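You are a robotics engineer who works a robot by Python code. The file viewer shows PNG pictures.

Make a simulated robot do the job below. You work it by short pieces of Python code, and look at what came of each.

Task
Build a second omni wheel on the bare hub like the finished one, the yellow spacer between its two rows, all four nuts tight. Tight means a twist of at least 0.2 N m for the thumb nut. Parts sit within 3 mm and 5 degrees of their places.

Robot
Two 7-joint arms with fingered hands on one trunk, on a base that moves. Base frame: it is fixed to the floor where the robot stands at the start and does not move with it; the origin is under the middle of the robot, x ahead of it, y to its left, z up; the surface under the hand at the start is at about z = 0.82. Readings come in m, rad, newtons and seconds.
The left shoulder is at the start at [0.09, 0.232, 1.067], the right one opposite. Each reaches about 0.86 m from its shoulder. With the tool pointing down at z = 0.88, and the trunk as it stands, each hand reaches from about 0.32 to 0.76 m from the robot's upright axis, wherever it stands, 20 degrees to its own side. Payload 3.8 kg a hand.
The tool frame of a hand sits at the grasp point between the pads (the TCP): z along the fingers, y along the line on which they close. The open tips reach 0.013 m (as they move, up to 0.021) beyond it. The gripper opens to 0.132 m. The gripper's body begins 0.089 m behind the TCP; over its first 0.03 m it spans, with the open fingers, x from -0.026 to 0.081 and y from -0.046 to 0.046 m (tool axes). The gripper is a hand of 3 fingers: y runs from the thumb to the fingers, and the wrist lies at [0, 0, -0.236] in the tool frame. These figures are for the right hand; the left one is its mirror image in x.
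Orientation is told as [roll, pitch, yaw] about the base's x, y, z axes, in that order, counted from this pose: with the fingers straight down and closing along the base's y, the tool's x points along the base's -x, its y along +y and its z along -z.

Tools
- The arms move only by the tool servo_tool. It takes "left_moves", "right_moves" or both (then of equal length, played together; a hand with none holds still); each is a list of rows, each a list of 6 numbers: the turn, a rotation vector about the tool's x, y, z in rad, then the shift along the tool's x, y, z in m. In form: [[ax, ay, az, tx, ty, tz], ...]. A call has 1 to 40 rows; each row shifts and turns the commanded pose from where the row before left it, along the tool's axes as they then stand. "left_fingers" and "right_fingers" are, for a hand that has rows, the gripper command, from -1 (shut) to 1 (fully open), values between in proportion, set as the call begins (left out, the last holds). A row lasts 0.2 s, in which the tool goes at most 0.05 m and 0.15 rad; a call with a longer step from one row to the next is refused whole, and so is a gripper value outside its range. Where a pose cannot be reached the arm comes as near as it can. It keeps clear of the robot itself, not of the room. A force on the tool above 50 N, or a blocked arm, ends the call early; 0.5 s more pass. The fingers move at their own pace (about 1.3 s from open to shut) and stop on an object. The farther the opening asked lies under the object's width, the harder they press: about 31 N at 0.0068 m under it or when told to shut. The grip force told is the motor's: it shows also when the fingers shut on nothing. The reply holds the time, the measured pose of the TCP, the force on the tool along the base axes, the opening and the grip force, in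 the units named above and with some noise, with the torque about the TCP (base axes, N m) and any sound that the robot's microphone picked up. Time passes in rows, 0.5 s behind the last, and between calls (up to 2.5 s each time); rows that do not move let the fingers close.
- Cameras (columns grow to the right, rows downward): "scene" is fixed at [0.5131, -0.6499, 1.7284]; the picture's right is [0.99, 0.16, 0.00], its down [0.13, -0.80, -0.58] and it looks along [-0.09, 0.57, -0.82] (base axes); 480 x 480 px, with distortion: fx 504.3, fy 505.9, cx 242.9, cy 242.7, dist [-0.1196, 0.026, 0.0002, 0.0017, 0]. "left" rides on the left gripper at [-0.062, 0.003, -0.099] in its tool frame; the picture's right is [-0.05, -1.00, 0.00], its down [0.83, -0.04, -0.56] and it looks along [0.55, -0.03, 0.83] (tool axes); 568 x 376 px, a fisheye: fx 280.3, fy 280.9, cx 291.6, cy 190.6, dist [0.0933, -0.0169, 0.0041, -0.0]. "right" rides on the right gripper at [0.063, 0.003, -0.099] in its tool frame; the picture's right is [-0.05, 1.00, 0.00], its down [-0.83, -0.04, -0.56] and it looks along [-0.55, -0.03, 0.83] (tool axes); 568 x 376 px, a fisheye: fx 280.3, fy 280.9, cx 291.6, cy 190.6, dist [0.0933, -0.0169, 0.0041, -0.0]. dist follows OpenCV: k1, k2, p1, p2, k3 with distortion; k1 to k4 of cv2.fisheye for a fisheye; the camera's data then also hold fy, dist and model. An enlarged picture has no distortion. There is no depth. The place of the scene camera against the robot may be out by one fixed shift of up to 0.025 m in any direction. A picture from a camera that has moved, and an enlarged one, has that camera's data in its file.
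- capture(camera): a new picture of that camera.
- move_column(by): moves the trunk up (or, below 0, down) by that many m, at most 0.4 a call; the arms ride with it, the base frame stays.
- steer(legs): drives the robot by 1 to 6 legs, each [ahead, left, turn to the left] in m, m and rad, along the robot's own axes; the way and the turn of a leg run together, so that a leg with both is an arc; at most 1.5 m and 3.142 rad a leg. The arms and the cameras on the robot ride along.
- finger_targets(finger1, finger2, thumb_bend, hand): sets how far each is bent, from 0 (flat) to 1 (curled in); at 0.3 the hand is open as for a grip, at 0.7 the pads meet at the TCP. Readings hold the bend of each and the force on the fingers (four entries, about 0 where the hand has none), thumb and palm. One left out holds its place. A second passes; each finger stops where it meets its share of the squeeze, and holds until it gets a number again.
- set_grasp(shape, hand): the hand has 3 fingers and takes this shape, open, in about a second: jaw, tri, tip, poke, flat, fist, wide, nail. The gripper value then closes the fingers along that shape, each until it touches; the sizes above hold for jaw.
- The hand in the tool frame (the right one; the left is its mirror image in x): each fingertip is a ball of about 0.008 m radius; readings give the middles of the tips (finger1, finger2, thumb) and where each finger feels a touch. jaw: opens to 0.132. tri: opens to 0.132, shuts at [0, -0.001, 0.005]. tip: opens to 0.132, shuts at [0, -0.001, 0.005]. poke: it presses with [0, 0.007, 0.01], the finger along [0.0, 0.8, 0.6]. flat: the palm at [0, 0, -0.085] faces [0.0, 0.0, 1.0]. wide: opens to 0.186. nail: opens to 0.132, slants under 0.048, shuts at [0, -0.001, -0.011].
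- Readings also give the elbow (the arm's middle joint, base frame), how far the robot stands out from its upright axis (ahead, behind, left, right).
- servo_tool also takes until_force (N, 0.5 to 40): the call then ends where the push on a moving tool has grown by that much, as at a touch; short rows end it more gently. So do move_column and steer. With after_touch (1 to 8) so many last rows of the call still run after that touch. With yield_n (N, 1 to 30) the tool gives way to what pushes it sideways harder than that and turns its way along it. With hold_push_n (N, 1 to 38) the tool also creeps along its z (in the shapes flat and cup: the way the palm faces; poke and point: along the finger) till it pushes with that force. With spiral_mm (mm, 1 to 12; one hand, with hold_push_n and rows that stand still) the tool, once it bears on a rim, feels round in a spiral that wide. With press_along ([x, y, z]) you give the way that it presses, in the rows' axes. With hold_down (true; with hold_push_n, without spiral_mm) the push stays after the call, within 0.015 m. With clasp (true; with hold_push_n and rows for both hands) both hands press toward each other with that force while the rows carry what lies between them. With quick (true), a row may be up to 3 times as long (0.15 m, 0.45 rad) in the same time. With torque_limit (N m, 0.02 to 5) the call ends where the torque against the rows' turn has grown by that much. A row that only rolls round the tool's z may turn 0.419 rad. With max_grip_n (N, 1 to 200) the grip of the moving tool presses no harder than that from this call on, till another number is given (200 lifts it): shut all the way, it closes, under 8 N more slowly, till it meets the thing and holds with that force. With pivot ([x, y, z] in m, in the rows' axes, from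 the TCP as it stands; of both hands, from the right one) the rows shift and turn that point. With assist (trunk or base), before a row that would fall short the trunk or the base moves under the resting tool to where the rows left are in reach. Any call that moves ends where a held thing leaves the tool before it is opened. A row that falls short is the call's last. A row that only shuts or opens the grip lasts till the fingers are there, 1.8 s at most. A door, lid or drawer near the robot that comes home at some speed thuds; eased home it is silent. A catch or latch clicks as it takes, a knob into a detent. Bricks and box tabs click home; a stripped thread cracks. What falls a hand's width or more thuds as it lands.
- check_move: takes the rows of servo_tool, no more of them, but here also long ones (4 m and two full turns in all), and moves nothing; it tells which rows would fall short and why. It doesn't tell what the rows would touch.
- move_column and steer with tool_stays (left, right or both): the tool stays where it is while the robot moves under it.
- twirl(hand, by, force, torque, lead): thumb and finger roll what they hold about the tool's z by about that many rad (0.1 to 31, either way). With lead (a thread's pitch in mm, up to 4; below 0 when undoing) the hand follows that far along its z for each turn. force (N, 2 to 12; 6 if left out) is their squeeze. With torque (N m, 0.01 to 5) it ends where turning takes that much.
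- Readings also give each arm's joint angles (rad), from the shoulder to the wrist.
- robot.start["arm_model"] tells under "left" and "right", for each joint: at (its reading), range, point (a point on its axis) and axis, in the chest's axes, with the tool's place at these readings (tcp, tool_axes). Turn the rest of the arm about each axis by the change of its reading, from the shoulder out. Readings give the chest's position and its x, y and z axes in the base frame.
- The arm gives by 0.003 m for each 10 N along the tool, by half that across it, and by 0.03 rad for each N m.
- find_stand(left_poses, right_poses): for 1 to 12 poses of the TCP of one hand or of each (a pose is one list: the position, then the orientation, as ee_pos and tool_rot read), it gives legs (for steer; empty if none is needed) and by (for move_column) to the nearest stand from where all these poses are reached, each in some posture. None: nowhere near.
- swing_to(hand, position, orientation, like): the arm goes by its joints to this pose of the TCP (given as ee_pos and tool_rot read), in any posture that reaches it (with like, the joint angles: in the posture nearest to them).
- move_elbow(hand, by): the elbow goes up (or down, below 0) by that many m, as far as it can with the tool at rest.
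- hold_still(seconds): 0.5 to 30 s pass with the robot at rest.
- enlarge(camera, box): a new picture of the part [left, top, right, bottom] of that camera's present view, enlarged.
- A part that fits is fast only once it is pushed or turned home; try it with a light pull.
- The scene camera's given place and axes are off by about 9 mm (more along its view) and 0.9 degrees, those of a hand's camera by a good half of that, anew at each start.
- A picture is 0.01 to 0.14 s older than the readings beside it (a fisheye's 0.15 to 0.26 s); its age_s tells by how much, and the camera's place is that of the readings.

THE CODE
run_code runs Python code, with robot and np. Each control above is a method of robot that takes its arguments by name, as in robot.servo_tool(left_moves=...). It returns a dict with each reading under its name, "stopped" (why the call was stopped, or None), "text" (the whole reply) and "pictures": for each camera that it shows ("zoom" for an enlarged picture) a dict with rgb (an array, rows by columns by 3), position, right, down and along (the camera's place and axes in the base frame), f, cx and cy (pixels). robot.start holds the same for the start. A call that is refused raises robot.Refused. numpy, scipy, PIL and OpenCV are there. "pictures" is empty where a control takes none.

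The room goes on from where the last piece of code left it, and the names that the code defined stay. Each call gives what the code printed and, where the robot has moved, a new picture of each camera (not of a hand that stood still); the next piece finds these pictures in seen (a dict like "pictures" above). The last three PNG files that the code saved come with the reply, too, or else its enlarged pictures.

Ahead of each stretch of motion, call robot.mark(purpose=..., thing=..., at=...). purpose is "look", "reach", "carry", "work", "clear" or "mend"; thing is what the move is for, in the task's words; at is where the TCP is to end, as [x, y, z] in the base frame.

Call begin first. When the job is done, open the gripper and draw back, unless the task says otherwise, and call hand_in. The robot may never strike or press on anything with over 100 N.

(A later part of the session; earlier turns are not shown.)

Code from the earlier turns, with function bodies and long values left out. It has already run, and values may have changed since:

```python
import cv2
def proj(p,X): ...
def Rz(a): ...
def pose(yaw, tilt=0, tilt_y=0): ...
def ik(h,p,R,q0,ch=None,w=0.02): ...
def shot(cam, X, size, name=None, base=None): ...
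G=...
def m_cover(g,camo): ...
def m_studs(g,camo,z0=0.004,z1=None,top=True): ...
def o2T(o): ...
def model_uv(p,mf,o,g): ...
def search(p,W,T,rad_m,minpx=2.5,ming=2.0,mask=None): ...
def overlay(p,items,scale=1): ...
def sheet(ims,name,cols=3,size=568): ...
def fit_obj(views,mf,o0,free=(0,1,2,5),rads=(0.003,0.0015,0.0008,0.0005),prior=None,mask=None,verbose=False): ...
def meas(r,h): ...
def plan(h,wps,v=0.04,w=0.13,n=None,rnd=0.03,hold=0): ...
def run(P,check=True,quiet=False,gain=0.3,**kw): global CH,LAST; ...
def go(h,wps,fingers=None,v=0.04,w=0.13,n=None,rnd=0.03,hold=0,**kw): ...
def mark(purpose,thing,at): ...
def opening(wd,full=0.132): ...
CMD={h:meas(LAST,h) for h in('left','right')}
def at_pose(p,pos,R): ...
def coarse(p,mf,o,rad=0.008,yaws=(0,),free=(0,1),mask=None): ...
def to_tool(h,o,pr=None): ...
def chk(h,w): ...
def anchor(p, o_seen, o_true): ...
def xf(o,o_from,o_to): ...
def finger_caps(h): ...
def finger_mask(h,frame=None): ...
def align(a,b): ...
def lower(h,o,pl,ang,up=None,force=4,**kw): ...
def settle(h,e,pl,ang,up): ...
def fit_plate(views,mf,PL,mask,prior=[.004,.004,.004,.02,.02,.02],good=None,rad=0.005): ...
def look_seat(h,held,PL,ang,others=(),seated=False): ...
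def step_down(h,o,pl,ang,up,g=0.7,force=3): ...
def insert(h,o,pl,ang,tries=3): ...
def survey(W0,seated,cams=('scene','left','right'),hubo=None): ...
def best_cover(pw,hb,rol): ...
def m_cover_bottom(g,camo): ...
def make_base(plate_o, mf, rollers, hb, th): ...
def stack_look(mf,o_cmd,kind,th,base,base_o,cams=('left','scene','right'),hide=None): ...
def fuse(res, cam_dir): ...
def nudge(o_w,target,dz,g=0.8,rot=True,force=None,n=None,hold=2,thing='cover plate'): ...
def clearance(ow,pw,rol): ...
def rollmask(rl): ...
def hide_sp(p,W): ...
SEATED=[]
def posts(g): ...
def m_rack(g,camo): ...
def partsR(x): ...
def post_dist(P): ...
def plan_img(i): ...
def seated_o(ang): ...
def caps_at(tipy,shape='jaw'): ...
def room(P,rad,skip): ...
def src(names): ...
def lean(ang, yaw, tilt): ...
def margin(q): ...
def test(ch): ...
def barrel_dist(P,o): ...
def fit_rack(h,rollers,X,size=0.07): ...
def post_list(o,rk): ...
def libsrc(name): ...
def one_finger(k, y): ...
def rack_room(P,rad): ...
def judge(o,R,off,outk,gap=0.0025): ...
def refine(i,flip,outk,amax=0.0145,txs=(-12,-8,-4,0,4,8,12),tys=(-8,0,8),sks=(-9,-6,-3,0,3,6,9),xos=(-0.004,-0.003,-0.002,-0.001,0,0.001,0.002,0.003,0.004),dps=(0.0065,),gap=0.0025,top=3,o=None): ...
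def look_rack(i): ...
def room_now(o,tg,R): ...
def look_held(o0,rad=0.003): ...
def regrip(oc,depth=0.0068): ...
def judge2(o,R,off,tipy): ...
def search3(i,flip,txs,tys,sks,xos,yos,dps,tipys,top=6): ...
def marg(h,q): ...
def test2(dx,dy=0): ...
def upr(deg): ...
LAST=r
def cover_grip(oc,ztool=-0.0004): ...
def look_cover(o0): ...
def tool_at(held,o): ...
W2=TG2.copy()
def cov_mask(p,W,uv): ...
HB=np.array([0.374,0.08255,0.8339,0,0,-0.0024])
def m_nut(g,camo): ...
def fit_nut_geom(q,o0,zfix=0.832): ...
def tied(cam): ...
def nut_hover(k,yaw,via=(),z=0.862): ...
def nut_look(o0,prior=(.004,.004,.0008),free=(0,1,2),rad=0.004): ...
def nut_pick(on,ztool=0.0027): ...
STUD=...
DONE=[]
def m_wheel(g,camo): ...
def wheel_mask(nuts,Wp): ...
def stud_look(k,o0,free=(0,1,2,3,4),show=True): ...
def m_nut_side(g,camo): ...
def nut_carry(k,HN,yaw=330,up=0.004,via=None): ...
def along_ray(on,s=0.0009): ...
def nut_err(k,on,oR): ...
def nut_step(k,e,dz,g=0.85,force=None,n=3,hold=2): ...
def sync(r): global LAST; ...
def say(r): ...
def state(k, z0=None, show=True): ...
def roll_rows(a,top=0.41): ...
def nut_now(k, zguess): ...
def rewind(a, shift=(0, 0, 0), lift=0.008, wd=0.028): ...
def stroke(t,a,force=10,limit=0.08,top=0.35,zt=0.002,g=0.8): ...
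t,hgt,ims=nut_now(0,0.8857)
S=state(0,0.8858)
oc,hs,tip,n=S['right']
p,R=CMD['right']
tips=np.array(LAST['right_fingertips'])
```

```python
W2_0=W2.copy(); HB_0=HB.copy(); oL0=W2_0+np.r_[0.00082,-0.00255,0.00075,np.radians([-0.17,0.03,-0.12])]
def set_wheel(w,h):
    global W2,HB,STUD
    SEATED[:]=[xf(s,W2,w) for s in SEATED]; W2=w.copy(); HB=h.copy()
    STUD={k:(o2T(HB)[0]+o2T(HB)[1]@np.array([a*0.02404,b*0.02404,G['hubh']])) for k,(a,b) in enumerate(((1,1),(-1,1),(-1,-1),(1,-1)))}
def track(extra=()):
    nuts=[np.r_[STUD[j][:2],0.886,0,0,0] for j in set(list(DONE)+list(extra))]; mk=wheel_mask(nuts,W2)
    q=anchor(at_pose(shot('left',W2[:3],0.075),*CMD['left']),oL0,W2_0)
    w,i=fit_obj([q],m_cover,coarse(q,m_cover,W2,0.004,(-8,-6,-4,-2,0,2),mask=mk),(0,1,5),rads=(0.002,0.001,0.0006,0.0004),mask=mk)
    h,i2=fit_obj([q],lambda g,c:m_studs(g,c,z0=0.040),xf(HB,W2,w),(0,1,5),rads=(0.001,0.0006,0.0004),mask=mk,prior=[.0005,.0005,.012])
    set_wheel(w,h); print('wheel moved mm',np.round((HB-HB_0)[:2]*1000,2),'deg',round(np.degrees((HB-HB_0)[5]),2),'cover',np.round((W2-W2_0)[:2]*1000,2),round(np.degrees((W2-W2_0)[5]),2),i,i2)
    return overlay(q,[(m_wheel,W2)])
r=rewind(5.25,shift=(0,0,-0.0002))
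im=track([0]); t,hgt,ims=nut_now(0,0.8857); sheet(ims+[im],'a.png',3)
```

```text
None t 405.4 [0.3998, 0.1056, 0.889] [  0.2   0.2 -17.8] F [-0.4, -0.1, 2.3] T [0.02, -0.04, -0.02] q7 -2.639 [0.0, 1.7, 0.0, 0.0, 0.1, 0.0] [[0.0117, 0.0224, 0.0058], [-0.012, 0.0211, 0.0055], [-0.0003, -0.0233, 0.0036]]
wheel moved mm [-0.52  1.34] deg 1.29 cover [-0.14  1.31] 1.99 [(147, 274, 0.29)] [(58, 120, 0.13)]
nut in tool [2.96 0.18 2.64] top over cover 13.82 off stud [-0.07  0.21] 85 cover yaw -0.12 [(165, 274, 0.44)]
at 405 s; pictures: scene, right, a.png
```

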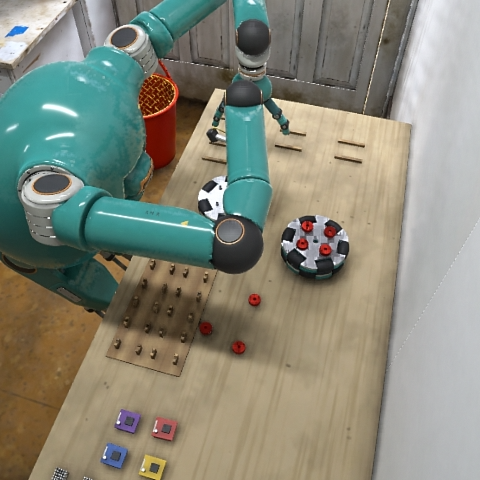

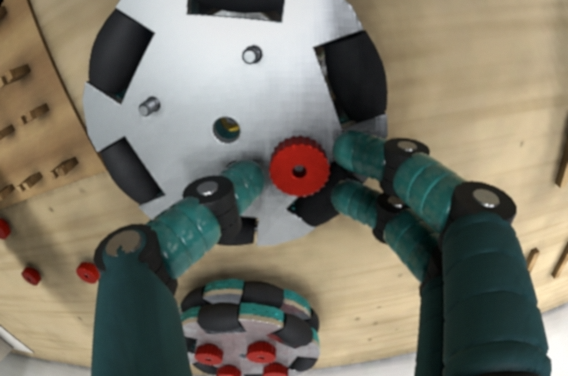

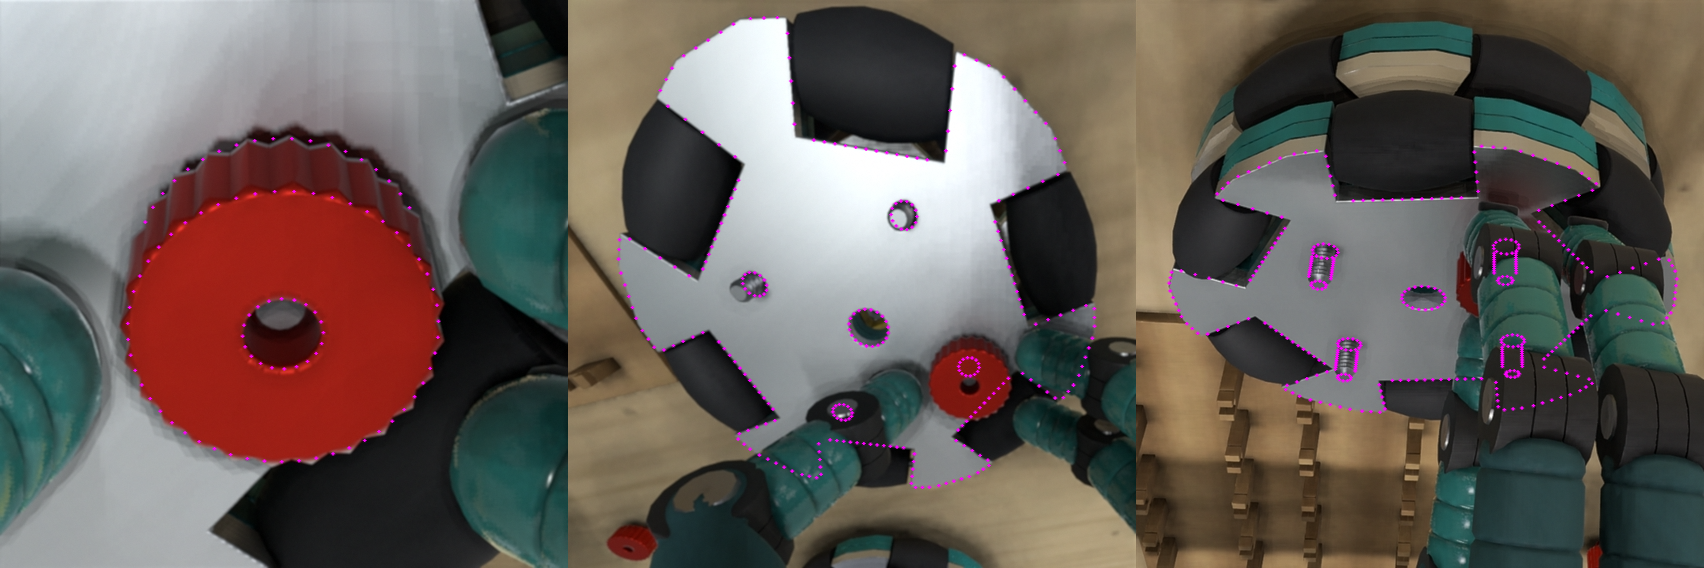

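```python
def centre(t,zt=0.0025,g=0.9,tol=0.0012):
    d=g*(np.array(t)-[-0.0008,0.0008,zt]); mark('work','thumb nut',CMD['right'][0]+CMD['right'][1]@d)
    if np.linalg.norm(d)>tol:
        r=robot.servo_tool(right_moves=[[0,0,0]+[float(x) for x in d]]); sync(r)
def close(force):
    r=robot.servo_tool(right_moves=[[0]*6]*3,right_fingers=opening(0.006 if force>15 else 0.012),max_grip_n=force); sync(r); say(r); return r
def turn(steps,t,limit,**kw):
    mark('work','thumb nut',CMD['right'][0]); y0=LAST['right_tool_rot'][2]; q0=LAST['right_joint angles'][6]
    r=robot.servo_tool(right_moves=[[0,0,float(a),0,0,0] for a in steps],pivot=[float(t[0]+0.0008),float(t[1]),0],torque_limit=limit,**kw); sync(r); say(r)
    dy=y0-r['right_tool_rot'][2]; dq=r['right_joint angles'][6]-q0; dy+=2*np.pi*np.round((dq-dy)/(2*np.pi)); print('turned',round(dy,2),'of',round(sum(steps),2), r.get('sound','')); return r,dy
centre(t); close(8); t,hgt,ims=nut_now(0,0.8857)
r,dy=turn([0.15,0.3,0.3,0.3,0.3,0.3,0.25,0.2]+[0.14]*22+[0,0],t,0.06)
im=track([0]); t,hgt,ims=nut_now(0,0.8852); sheet(ims+[im],'a.png',3)
```

```text
None t 407.4 [0.3954, 0.1055, 0.8891] [  0.1   0.2 -17.9] F [-0.3, -1.2, 0.3] T [0.01, 0.0, 0.0] q7 -2.627 [2.8, 2.9, 0.0, 0.0, 6.5, 0.0] [[0.0118, 0.0169, 0.0045], [-0.0113, 0.0167, 0.0046], [0.0005, -0.0172, 0.0042]]
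nut in tool [-0.6   2.24  2.82] top over cover 13.28 off stud [0.21 0.13] 70 cover yaw -0.13 [(166, 274, 0.4)]
stopped in row 14 (right hand): the torque grew by the amount asked; the commanded pose is now the measured one t 411.1 [0.3976, 0.1088, 0.8881] [  -0.4   -0.2 -178.1] F [0.4, -0.6, 0.1] T [-0.01, -0.02, -0.04] q7 0.147 [4.2, 3.9, 0.1, 0.0, 6.2, 0.0] [[0.0118, 0.0169, 0.0045], [-0.0113, 0.0167, 0.0046], [0.0001, -0.0163, 0.0037]]
turned 2.8 of 5.18 
wheel moved mm [-0.65  1.19] deg 1.33 cover [-0.33  1.34] 2.07 [(177, 274, 0.31)] [(56, 120, 0.16)]
nut in tool [0.07 2.36 2.48] top over cover 13.62 off stud [-0.5  1. ] 68 cover yaw 1.65 [(126, 274, 0.45)]
at 411 s; pictures: scene, right, a.png
```

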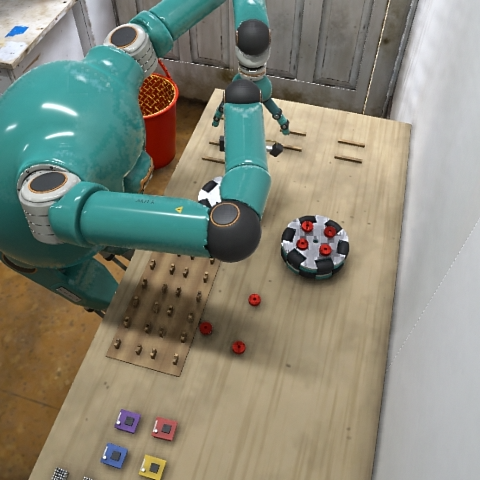

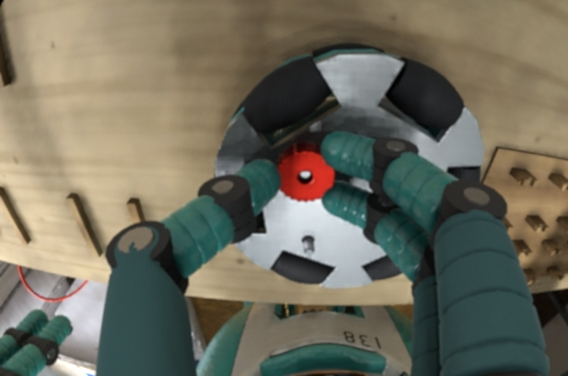

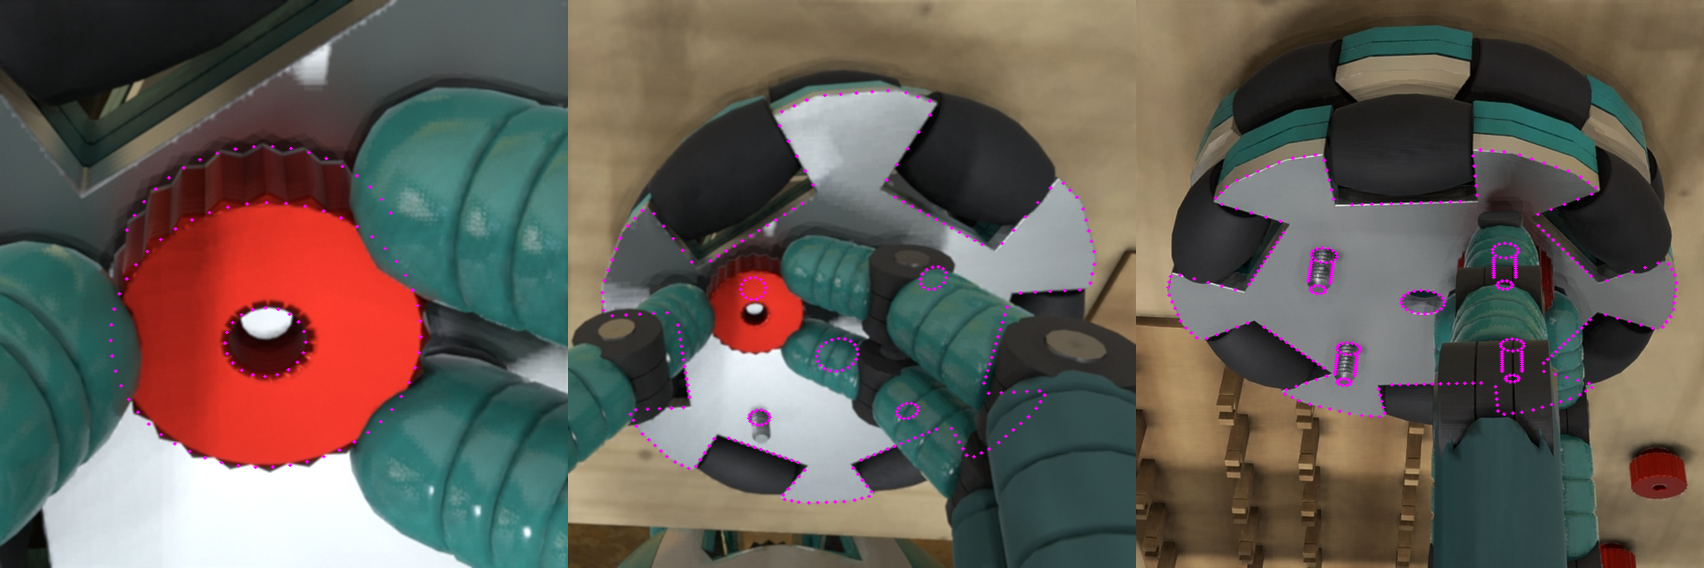

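```python
r,dy=turn([0.06]+[0.1]*9+[0,0],[-0.0006,0.0022,0],0.10)
print(r['right_mean force'])
im=track([0]); t,hgt,ims=nut_now(0,0.8852); sheet(ims+[im],'a.png',3)
```

```text
None t 416.4 [0.398, 0.1079, 0.8884] [ -0.2  -0.3 127.2] F [2.1, -0.2, 0.3] T [0.04, -0.04, 0.08] q7 1.087 [4.4, 3.3, 0.0, 0.0, 7.2, 0.0] [[0.0124, 0.0156, 0.0053], [-0.0116, 0.0163, 0.005], [-0.0004, -0.0166, 0.0039]]
turned 0.95 of 0.96 
[2.47, -1.29, 0.18]
wheel moved mm [-0.77  1.29] deg 1.35 cover [-0.64  1.75] 1.94 [(128, 274, 0.39)] [(48, 120, 0.16)]
nut in tool [0.8  1.99 2.56] top over cover 13.77 off stud [ 0.25 -0.24] 61 cover yaw -0.28 [(139, 274, 0.45)]
at 416 s; pictures: scene, right, a.png
```

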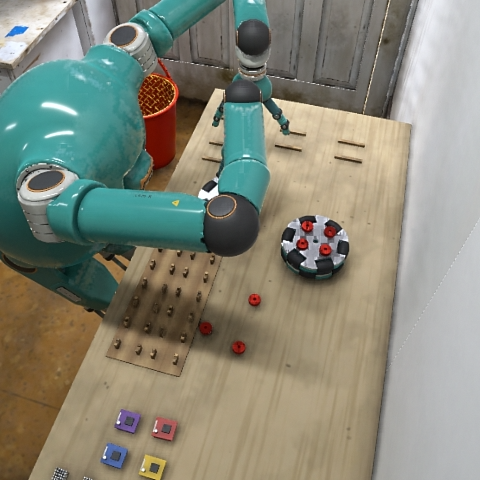

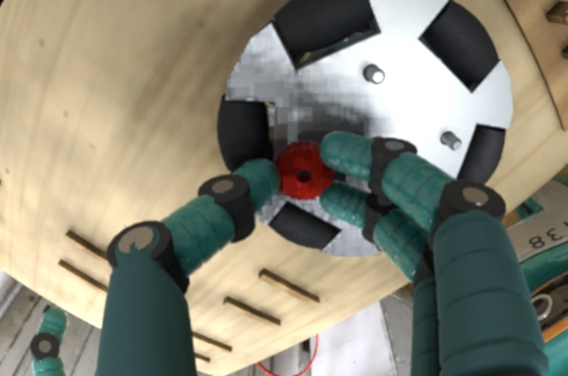

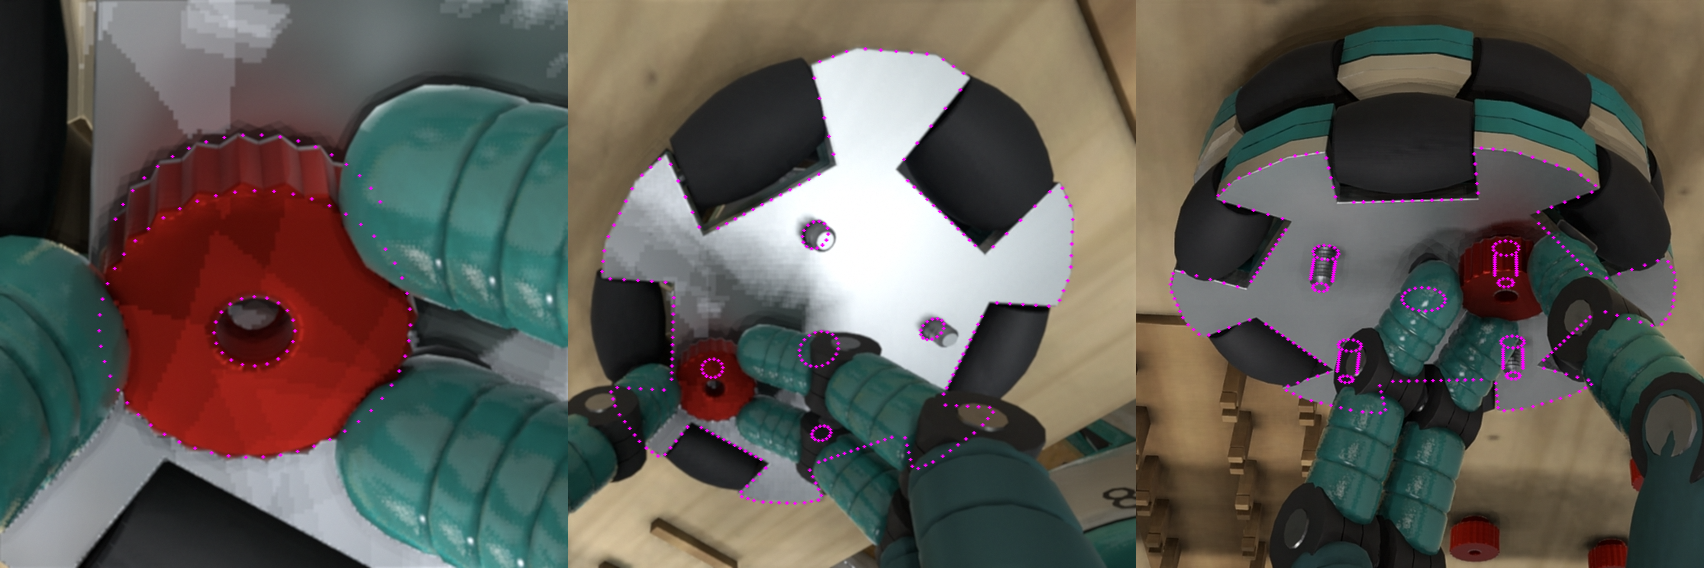

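```python
HOLD=W2[:3]+0.063*Rz(np.radians(67))[:,0]; RL=lean(70,-20,11); tipL=np.array(LAST['left_fingertips'][2])
tL=HOLD+[0,0,0.008]-RL@tipL; out=Rz(np.radians(70))[:,0]; print(HOLD,tL,[np.round(tL+RL@np.array(x),3) for x in LAST['left_fingertips']])
CMD['left']=meas(LAST,'left')
wps=[(np.array([0.425,0.272,0.912]),lean(70,25,4)),(tL+out*0.025+[0,0,0.028],RL),(tL+[0,0,0.010],RL)]
# gap between the two hands' fingers along the way
def balls(h,p,R):
    B=[]
    for a,b,rr in finger_caps(h):
        for s in np.linspace(0,1,5): B.append(np.r_[p+R@(a+(b-a)*s),rr])
    return np.array(B)
BR=balls('right',*CMD['right'])
print([round(1000*(np.linalg.norm(balls('left',*w)[:,None,:3]-BR[None,:,:3],axis=2)-balls('left',*w)[:,None,3]-BR[None,:,3]).min(),1) for w in plan('left',wps+[(tL,RL)],v=0.02,w=0.14,rnd=0.015)])
print(chk('left',wps+[(tL,RL)]))
```

```text
[0.3979 0.1424 0.8721] [0.4262 0.2198 0.8621] [array([0.465, 0.293, 0.847]), array([0.444, 0.301, 0.847]), array([0.398, 0.142, 0.88 ])]
[np.float64(104.6), np.float64(97.7), np.float64(88.7), np.float64(79.9), np.float64(71.4), np.float64(62.6), np.float64(52.6), np.float64(43.0), np.float64(33.8), np.float64(25.5), np.float64(19.9), np.float64(18.3), np.float64(20.9), np.float64(24.5), np.float64(13.2), np.float64(11.1), np.float64(11.3)]
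every row is in reach
at 416 s; pictures: scene
```

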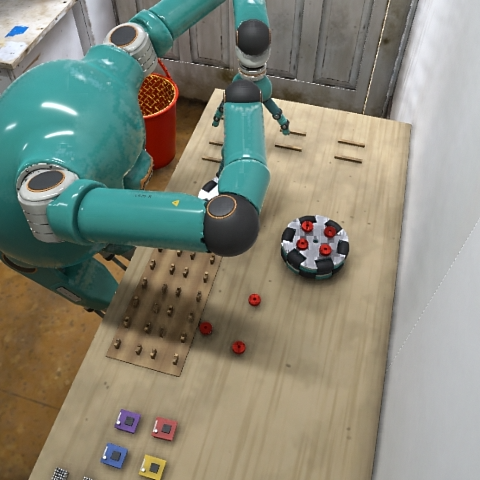

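```python
mark('reach','omni wheel',tL)
r=go('left',wps,v=0.025,w=0.14,rnd=0.015,hold=2); say(r)
q=at_pose(shot('right',HOLD+[0,0,0.008],0.045),*CMD['right']); im=q['rgb'].copy()
for X,c in((HOLD,(255,0,0)),(HOLD+[0,0,0.018],(255,255,0))):
    u,v=proj(q,X)[0]; cv2.circle(im,(int(u),int(v)),4,c,-1)
ql=at_pose(shot('left',HOLD+[0,-0.02,0.008],0.05),*CMD['left']); il=overlay(ql,[(m_wheel,W2)])
u,v=proj(ql,HOLD)[0]; cv2.circle(il,(int(u),int(v)),4,(255,0,0),-1)
sheet([im,il],'a.png',2)
```

```text
left t=420.3 stop=None pos=[0.4253 0.2194 0.8748] rot=[-11.1  -0.2 -19.9] F=[0.6, -1.1, -0.1] T=[0.0, 0.01, -0.01] w=0.1552 grip=0.2
   q=[1.957, 1.299, -1.204, 2.171, -1.292, 1.415, -0.592] tips=[[-0.0116, 0.0839, -0.0009], [0.0113, 0.0839, -0.001], [0.0001, -0.0843, -0.002]] ff=[0.0, 0.0, 0.0, 0.0, 0.1, 0.1]
   left joints allow a turn about the tool's z of: [2.443, -3.665]
   rows 19 err mm [-0.9 -0.4  2.7] deg [-0.11 -0.14  0.12]
None t 420.3 [0.3982, 0.1079, 0.8886] [ -0.2  -0.4 127.3] F [1.8, -0.1, 0.9] T [-0.03, -0.02, 0.04] q7 1.086 [4.4, 3.7, 0.0, 0.1, 6.7, 0.1] [[0.0119, 0.0178, 0.0044], [-0.0116, 0.0163, 0.005], [-0.0004, -0.0166, 0.0039]]
at 420 s; pictures: scene, left, a.png
```

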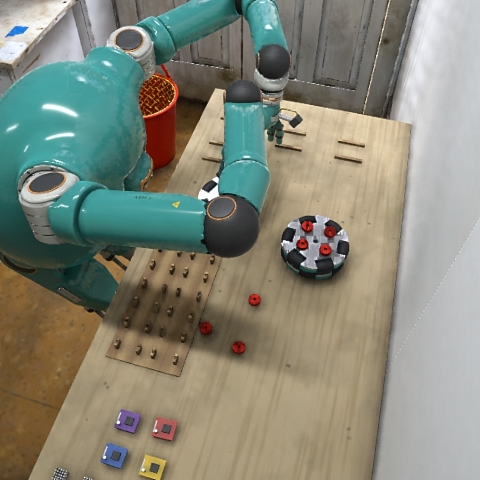

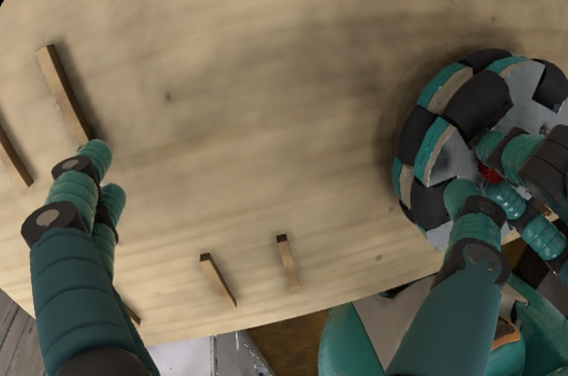

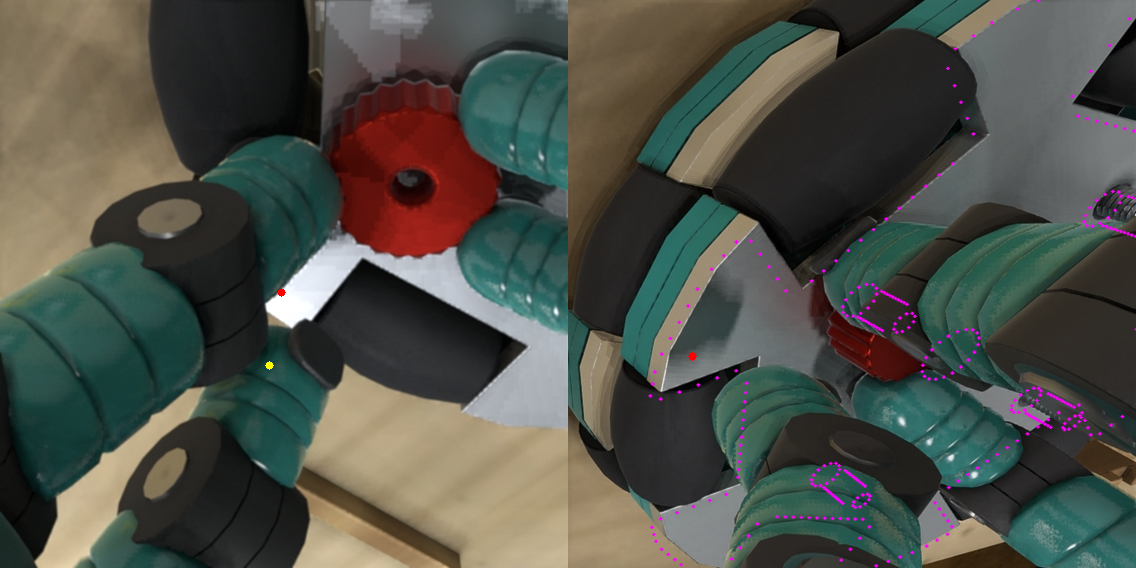

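```python
p,R=CMD['left']; sh=Rz(np.radians(-23))[:,0]*0.003; tg=p+sh-[0,0,0.0145]; mark('work','omni wheel',tg)
r=run({'left':[(p+sh*0.7-[0,0,0.003],R),(p+sh-[0,0,0.007],R),(p+sh-[0,0,0.010],R),(p+sh-[0,0,0.0125],R),(tg,R)]},until_force=3,quiet=True); print(r['stopped'],r['left_ee_pos'],r['left_contact_force'],r['left_finger forces'])
dn=CMD['left'][1].T@np.array([0,0,-1.])
r=robot.servo_tool(left_moves=[[0]*6]*5,hold_push_n=7,press_along=[float(x) for x in dn],hold_down=True); LAST=r; CMD['left']=meas(r,'left')
print(r['stopped'],r['left_ee_pos'],r['left_contact_force'],r['left_mean force'],r['left_finger forces'],r['left_fingertips']); say(r)
sheet([shot('right',HOLD+[0,0,0.008],0.045)['rgb'],shot('left',HOLD+[0,-0.02,0.008],0.05)['rgb']],'a.png',2)
```

```text
None [0.4288, 0.2198, 0.862] [0.9, 4.6, 5.7] [0.1, 0.0, 0.1, 0.1, 0.0, 0.0]
None [0.4271, 0.22, 0.8588] [1.2, 8.1, 11.2] [0.61, 3.42, 5.71] [0.1, 0.1, 0.0, 0.0, 0.0, 0.0] [[-0.0116, 0.0839, -0.0009], [0.0113, 0.0839, -0.001], [-0.0004, -0.0857, -0.0029]]
None t 423.3 [0.3986, 0.109, 0.8928] [ -0.3  -0.4 127.3] F [0.3, -2.9, 17.5] T [0.0, 0.0, -0.03] q7 1.086 [0.0, 0.0, 0.1, 0.0, 0.0, 0.1] [[0.0119, 0.0129, 0.0036], [-0.0125, 0.0102, 0.0042], [0.0001, -0.0098, 0.002]]
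at 424 s; pictures: scene, right, left, a.png
```

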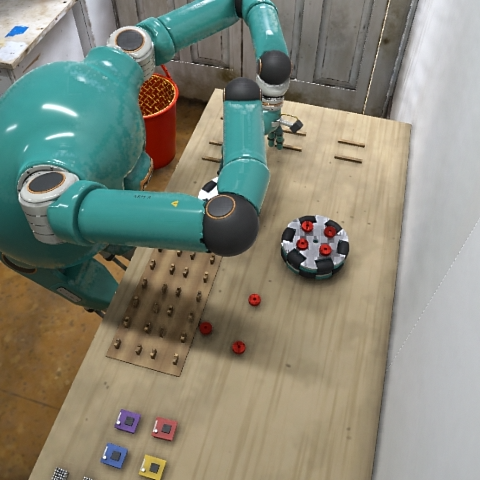

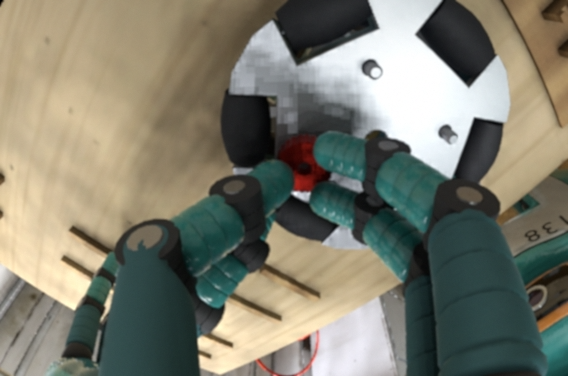

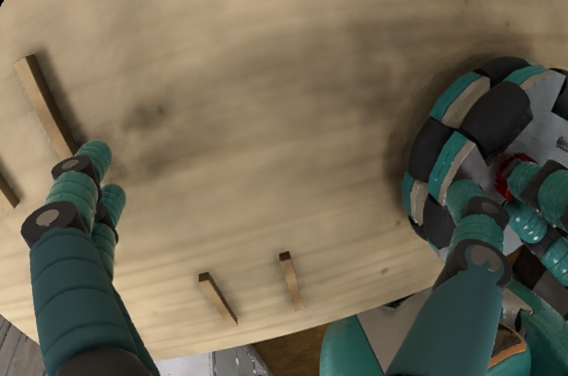

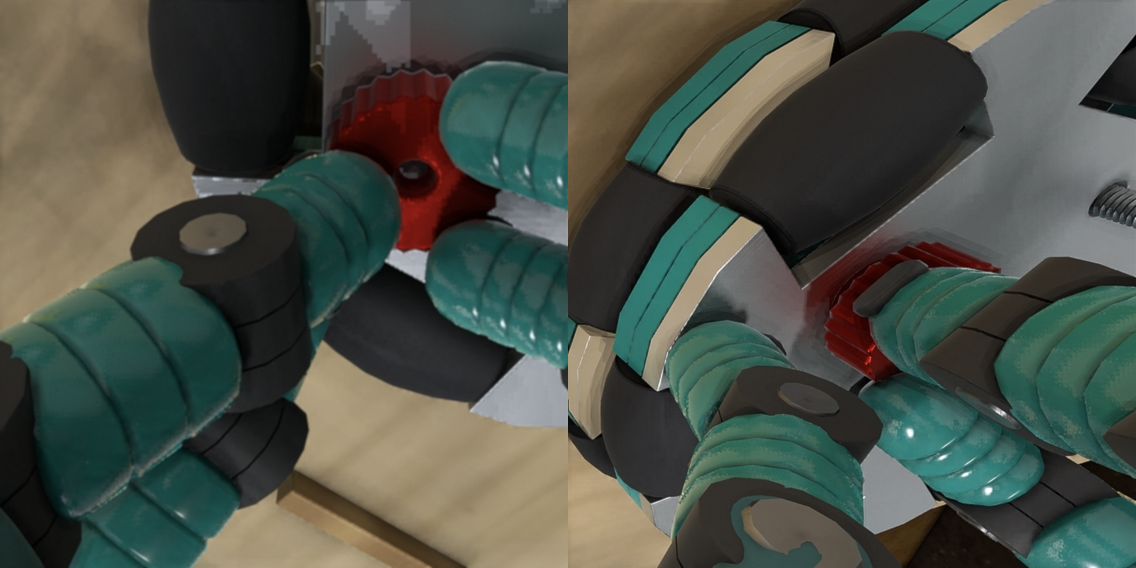

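```python
mark('mend','thumb nut',np.array(LAST['right_ee_pos'])+[0,0,0.003])
r=robot.servo_tool(right_moves=[[0,0,0,0,0,-0.007],[0]*6,[0]*6,[0]*6,[0]*6],right_fingers=opening(0.028)); sync(r); say(r)
print('left',r['left_ee_pos'],r['left_contact_force'],r['left_mean force'],r['left_wrist_torque'],r['left_fingertips'][2],r['chest position'])
CMD['left']=meas(r,'left')
nuts=[np.r_[STUD[0][:2],0.8851,0,0,0]]
q=at_pose(shot('right',W2[:3],0.075),*CMD['right']); oc,i=fit_plate([q],m_cover,W2,wheel_mask(nuts,W2),prior=[.003]*3+[.03]*3)
print(np.round((oc-W2)[:3]*1000,2),np.round(np.degrees((oc-W2)[3:]),2),i)
t,hgt,ims=nut_now(0,0.8851)
sheet(ims+[shot('left',W2[:3]-[0,0,0.02],0.08)['rgb']],'a.png',3)
```

```text
None t 424.9 [0.3972, 0.1087, 0.8968] [ -0.2  -0.4 127.3] F [-1.5, -0.4, -0.3] T [0.0, 0.02, 0.02] q7 1.086 [0.1, 0.0, 0.0, 0.1, 0.0, 0.0] [[0.0115, 0.0208, 0.0054], [-0.0119, 0.0212, 0.0054], [0.0003, -0.0227, 0.0043]]
left [0.4274, 0.2202, 0.8587] [1.1, 1.9, 3.4] [0.77, 4.45, 7.02] [-0.23, 0.06, -0.02] [-0.0004, -0.0857, -0.0029] [0.0603, 0.0929, 1.0474]
[-0.06 -2.43  0.88] [ 0.04  0.24 -0.  ] [(151, 274, 0.37)]
nut in tool [ 1.21  1.9  11.  ] top over cover 12.78 off stud [-0.28  0.72] 87 cover yaw 0.0 [(151, 274, 0.36)]
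at 425 s; pictures: scene, right, a.png
```

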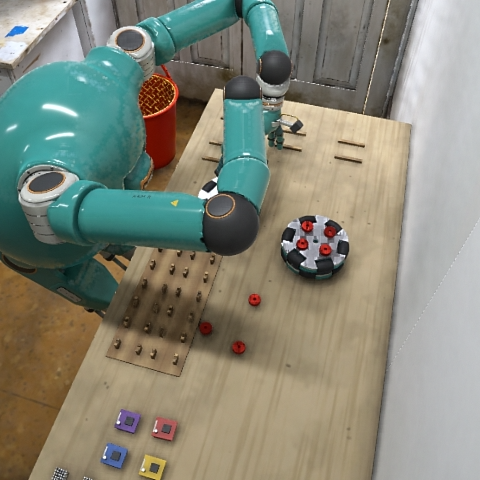

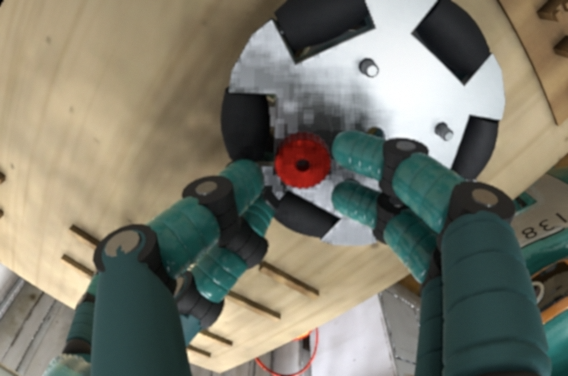

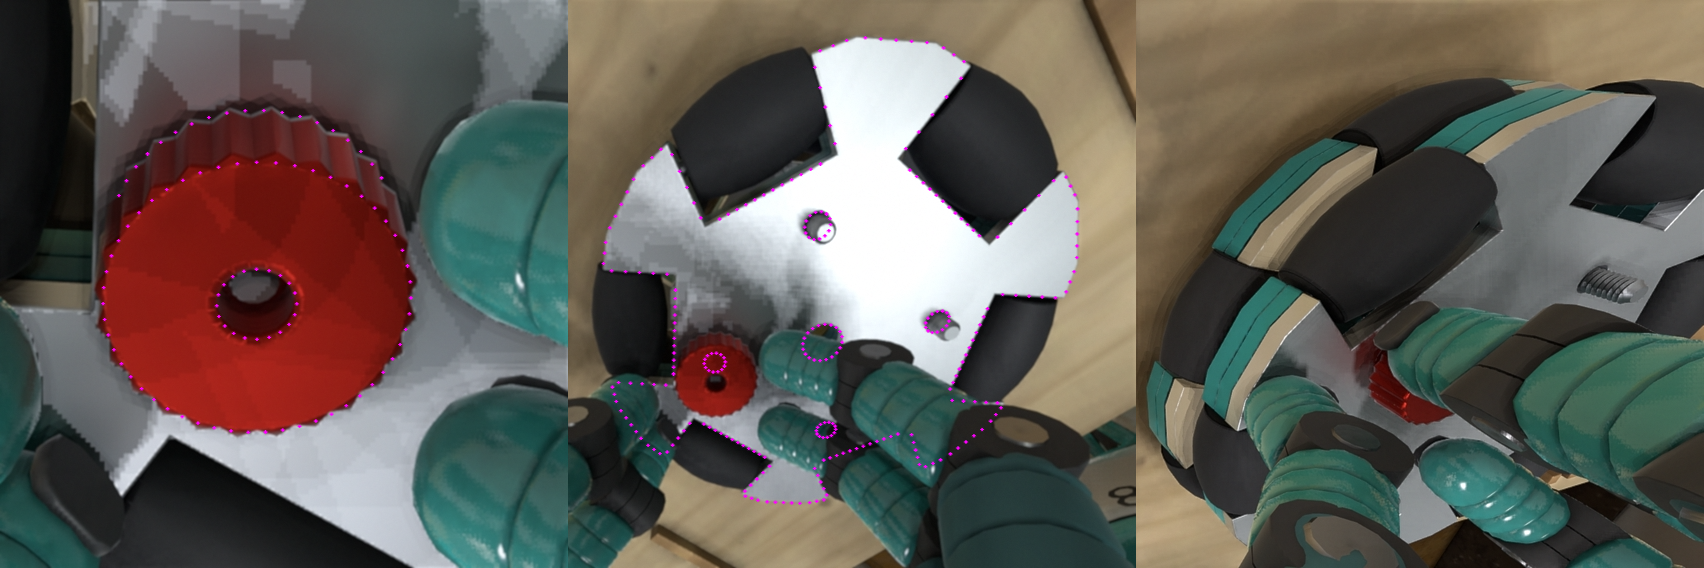

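```python
def centre(t,zt=0.0009,g=0.85,tol=0.001,yt=0.0016):
    d=np.array(t)-[-0.0004,yt,zt]; d[:2]*=g; mark('work','thumb nut',CMD['right'][0]+CMD['right'][1]@d)
    if np.linalg.norm(d)>tol:
        rows=[[0,0,0,d[0],d[1],d[2]*0.45],[0,0,0,0,0,d[2]*0.35],[0,0,0,0,0,d[2]*0.2]] if d[2]>0.004 else [[0,0,0]+list(d)]
        r=robot.servo_tool(right_moves=[[float(x) for x in row] for row in rows]+[[0]*6]); sync(r); say(r)
centre(t); t,hgt,ims=nut_now(0,0.8851); sheet(ims,'a.png',2); print('left',LAST['left_contact_force'],LAST['left_ee_pos'])
```

```text
None t 426.2 [0.3979, 0.1074, 0.8881] [ -0.5  -0.2 127.3] F [-0.2, 1.9, 9.3] T [0.26, -0.3, 0.03] q7 1.089 [0.0, 0.0, 0.1, 0.0, 0.0, 0.0] [[0.0115, 0.0208, 0.0054], [-0.0119, 0.0212, 0.0054], [0.0006, -0.0245, 0.0047]]
nut in tool [2.35 4.04 1.19] top over cover 13.74 off stud [-0.52 -1.91] 83 cover yaw -0.36 [(142, 274, 0.42)]
left [-0.4, 0.9, 3.0] [0.4271, 0.2196, 0.8571]
at 428 s; pictures: scene, right, a.png
```

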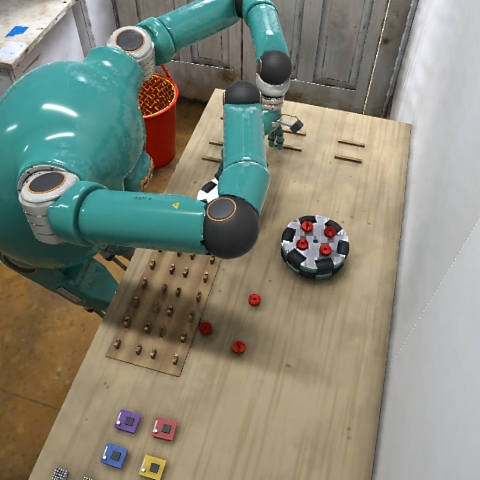

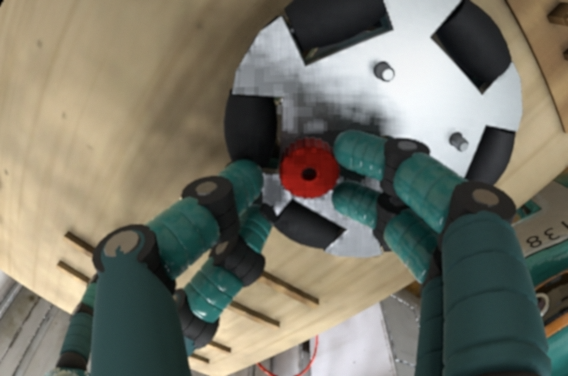

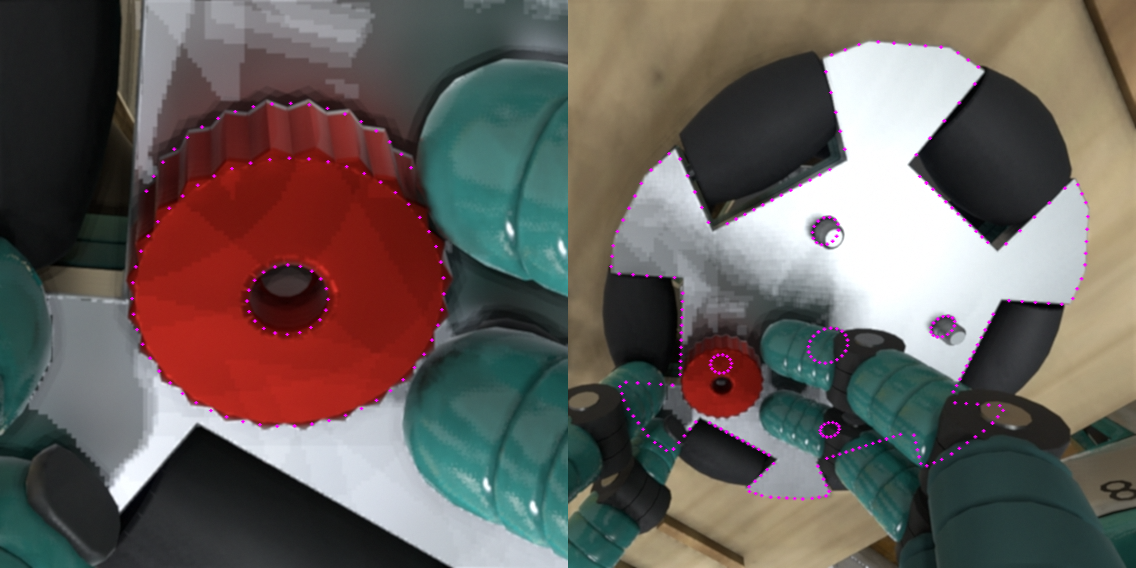

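```python
before=[shot('left',W2[:3]+[0.025,0.035,0.005],0.04)['rgb']]
mark('mend','thumb nut',np.array(LAST['right_ee_pos'])+[0,0,0.004])
r=robot.servo_tool(right_moves=[[0,0,0,0,0,-0.0045]]+[[0]*6]*4,left_moves=[[0,0,0,0,0,-0.0001]]+[[0]*6]*4); sync(r); say(r)
print('left',r['left_ee_pos'],r['left_contact_force'],r['left_mean force'],r['left_wrist_torque'],r['left_fingertips'][2],r['chest position'],'right mean',r['right_mean force'])
CMD['left']=meas(r,'left')
q=at_pose(shot('right',W2[:3],0.075),*CMD['right']); mk=wheel_mask(nuts,W2); oc,i=fit_plate([q],m_cover,coarse(q,m_cover,W2,0.008,(-2,0,2),mask=mk),mk,prior=[.005]*3+[.05]*3)
print('right',np.round((oc-W2)[:3]*1000,2),np.round(np.degrees((oc-W2)[3:]),2),i)
ql=at_pose(shot('left',W2[:3],0.075),*CMD['left']); ol,i=fit_plate([ql],m_cover,coarse(ql,m_cover,W2,0.008,(-2,0,2),mask=mk),mk,prior=[.005]*3+[.05]*3)
print('left',np.round((ol-W2)[:3]*1000,2),np.round(np.degrees((ol-W2)[3:]),2),i)
sheet(before+[shot('left',W2[:3]+[0.025,0.035,0.005],0.04)['rgb'],overlay(q,[(m_cover,oc)]),overlay(ql,[(m_cover,ol)])],'a.png',2)
```

```text
None t 432.1 [0.3993, 0.1067, 0.8906] [ -0.2  -0.4 127.3] F [0.5, -0.8, -0.2] T [0.01, -0.01, -0.02] q7 1.084 [0.0, 0.0, 0.0, 0.1, 0.0, 0.1] [[0.0124, 0.0211, 0.005], [-0.0119, 0.0212, 0.0054], [-0.0003, -0.0229, 0.0049]]
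left [0.4278, 0.2203, 0.8592] [0.1, 1.7, 2.8] [0.68, 4.36, 7.33] [-0.24, 0.1, -0.03] [-0.0004, -0.0857, -0.0029] [0.0603, 0.0928, 1.0474] right mean [0.4, -1.33, 0.25]
right [-1.4  -6.28  0.57] [ 0.1   0.38 -1.68] [(132, 274, 0.4)]
left [-2.5  -6.    1.97] [ 0.23  0.42 -1.72] [(59, 274, 0.37)]
at 432 s; pictures: scene, right, a.png
```

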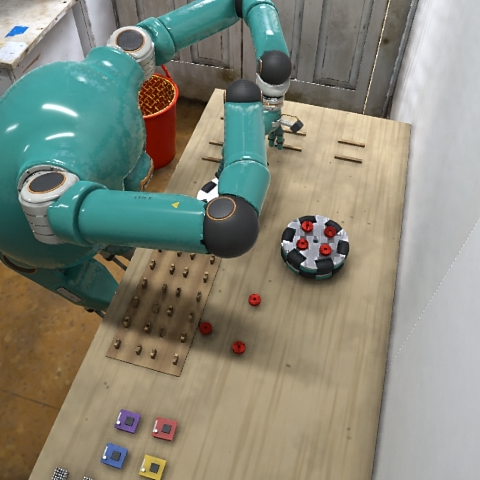

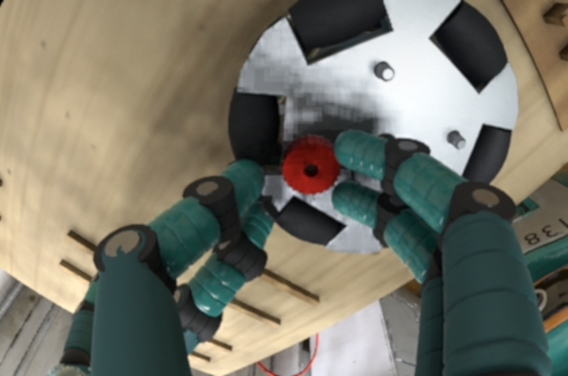

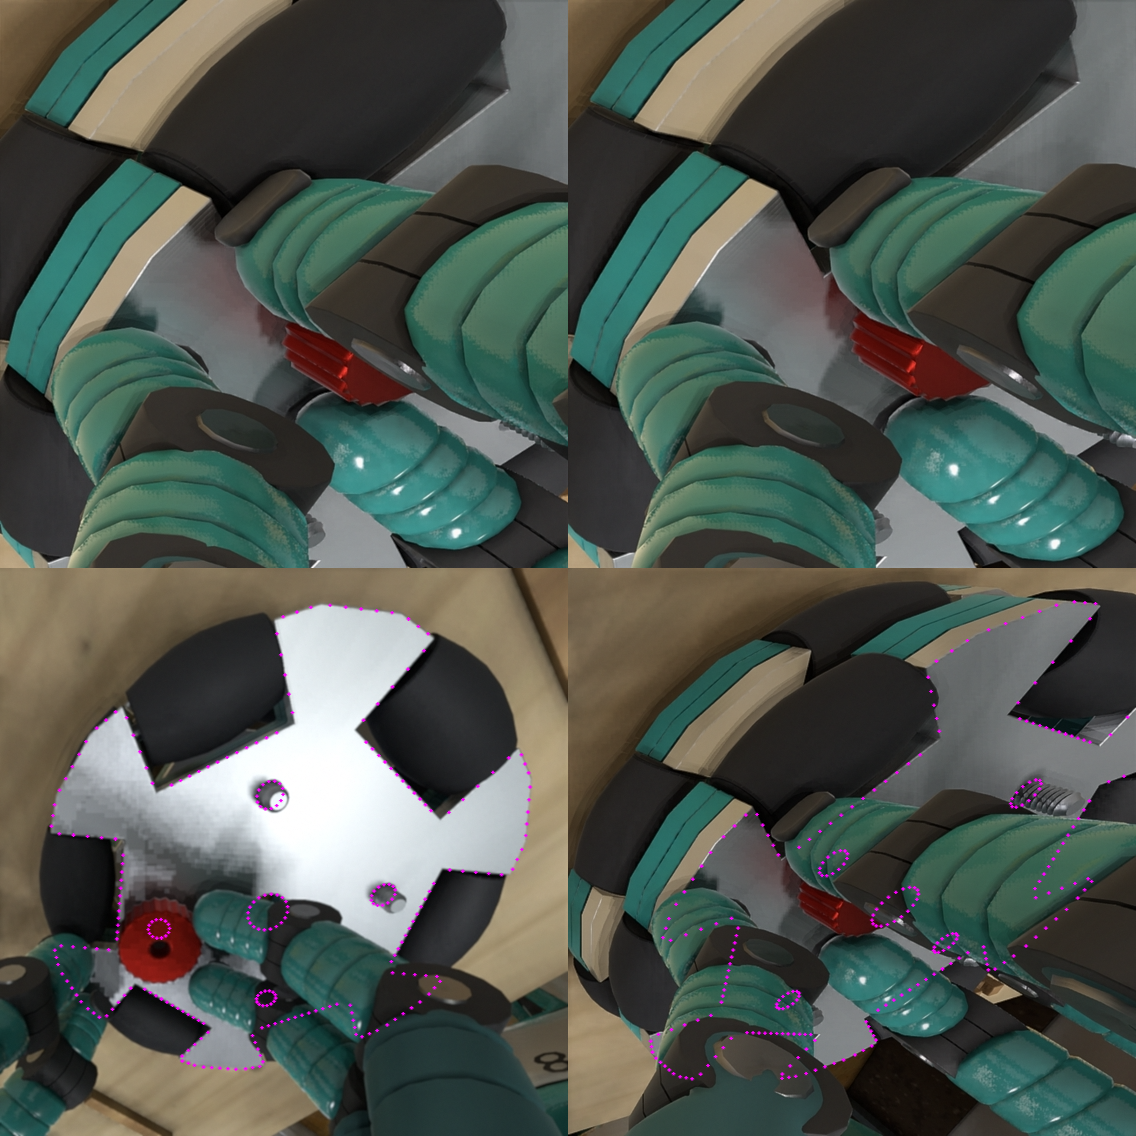

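```python
p,R=CMD['left']; tg=p+Rz(np.radians(70))[:,0]*0.008+[0,0,0.016]; mark('mend','omni wheel',tg)
r=run({'left':[(p+(tg-p)*s,R) for s in(0.3,0.7,1,1)]},quiet=True); print(r['stopped'],r['left_ee_pos'],r['left_contact_force']); CMD['right']=meas(r,'right')
def track_right(extra=()):
    nuts=[np.r_[STUD[j][:2],0.8855,0,0,0] for j in set(list(DONE)+list(extra))]; mk=wheel_mask(nuts,W2)
    q=at_pose(shot('right',W2[:3],0.08),*CMD['right']); oc,i=fit_plate([q],m_cover,coarse(q,m_cover,W2,0.01,(-4,-2,0,2,4),mask=mk),mk,prior=[.005]*3+[.01,.01,.05])
    w=W2.copy(); w[[0,1,5]]=oc[[0,1,5]]; set_wheel(w,xf(HB,W2,w)); print('wheel moved mm',np.round((HB-HB_0)[:2]*1000,2),'deg',round(np.degrees((HB-HB_0)[5]),2),'z',round((oc-w)[2]*1000,2),np.round(np.degrees(oc[3:5]),2),i)
    return overlay(q,[(m_wheel,oc)])
im=track_right([0])
def hand_balls(h,p,R):
    sx=1 if h=='right' else -1; B=[]
    for a,b,rr in finger_caps(h):
        for s in np.linspace(0,1,5): B.append(np.r_[a+(b-a)*s,rr])
    for y in(-0.02,0,0.02):
        for z in(-0.112,-0.135): B.append([0,y,z,0.029])
    B+=[[0,0,z,0.04] for z in(-0.16,-0.2,-0.236)]+[[sx*0.067,0.003,-0.104,0.016],[sx*0.045,0,-0.115,0.012]]
    B=np.array(B); return np.c_[p+B[:,:3]@R.T,B[:,3]]
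def gap(A,B): return (np.linalg.norm(A[:,None,:3]-B[None,:,:3],axis=2)-A[:,None,3]-B[None,:,3]).min()
qL=np.array(LAST['left_joint angles']); BR=hand_balls('right',*CMD['right'])
for az,al in((90,75),(80,75),(70,75),(80,68)):
    o_=Rz(np.radians(az))[:,0]; RG=lean(az,az-180,al); TGL=np.r_[W2[:2],0.853]+o_*0.026
    wps=[(np.r_[W2[:2],0.915]+Rz(np.radians(73))[:,0]*0.17,lean(az,-62,36)),(TGL+o_*0.085+[0,0,0.022],RG),(TGL+o_*0.04,RG),(TGL,RG)]
    P=plan('left',wps,v=0.03,w=0.13,rnd=0.02); q=qL.copy(); worst=0
    for p_,R_ in P: q,e=ik('left',p_,R_,q); worst=max(worst,e)
    BL=hand_balls('left',TGL,RG)
    g=[round(1000*min(gap(BL,hand_balls('right',STUD[k]+[0,0,0.0055],pose(y))) for y in range(0,360,10))) for k in range(4)]
    print(az,al,np.round(q,2),round(worst,4),'lowest',round(min((hand_balls('left',*w)[:,2]-hand_balls('left',*w)[:,3]).min() for w in P),3),'gap on way',round(1000*min(gap(hand_balls('left',*w),BR) for w in P)),'gaps full turn',g,chk('left',wps)[:150])
sheet([im],'a.png',1)
```

```text
None [0.4306, 0.2268, 0.8729] [0.3, 0.7, 0.0]
wheel moved mm [-2.19 -5.06] deg -0.3 z 0.08 [-0.13 -0.1 ] [(131, 274, 0.33)]
90 75 [ 1.04  1.3  -0.86  2.34 -0.96  0.36 -2.66] 0.0002 lowest 0.833 gap on way 6 gaps full turn [2, 10, 35, 26] every row is in reach
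80 75 [ 1.04  1.19 -0.76  2.18 -0.85  0.66 -2.78] 0.0001 lowest 0.833 gap on way 7 gaps full turn [2, 14, 39, 21] every row is in reach
70 75 [ 1.11  1.09 -0.74  2.03 -0.8   0.92 -2.85] 0.0001 lowest 0.833 gap on way 12 gaps full turn [1, 14, 43, 16] every row is in reach
80 68 [ 1.3   1.31 -1.01  2.23 -0.85  0.56 -2.71] 0.0001 lowest 0.834 gap on way 3 gaps full turn [-3, 8, 37, 18] every row is in reach
at 433 s; pictures: scene, left, a.png
```

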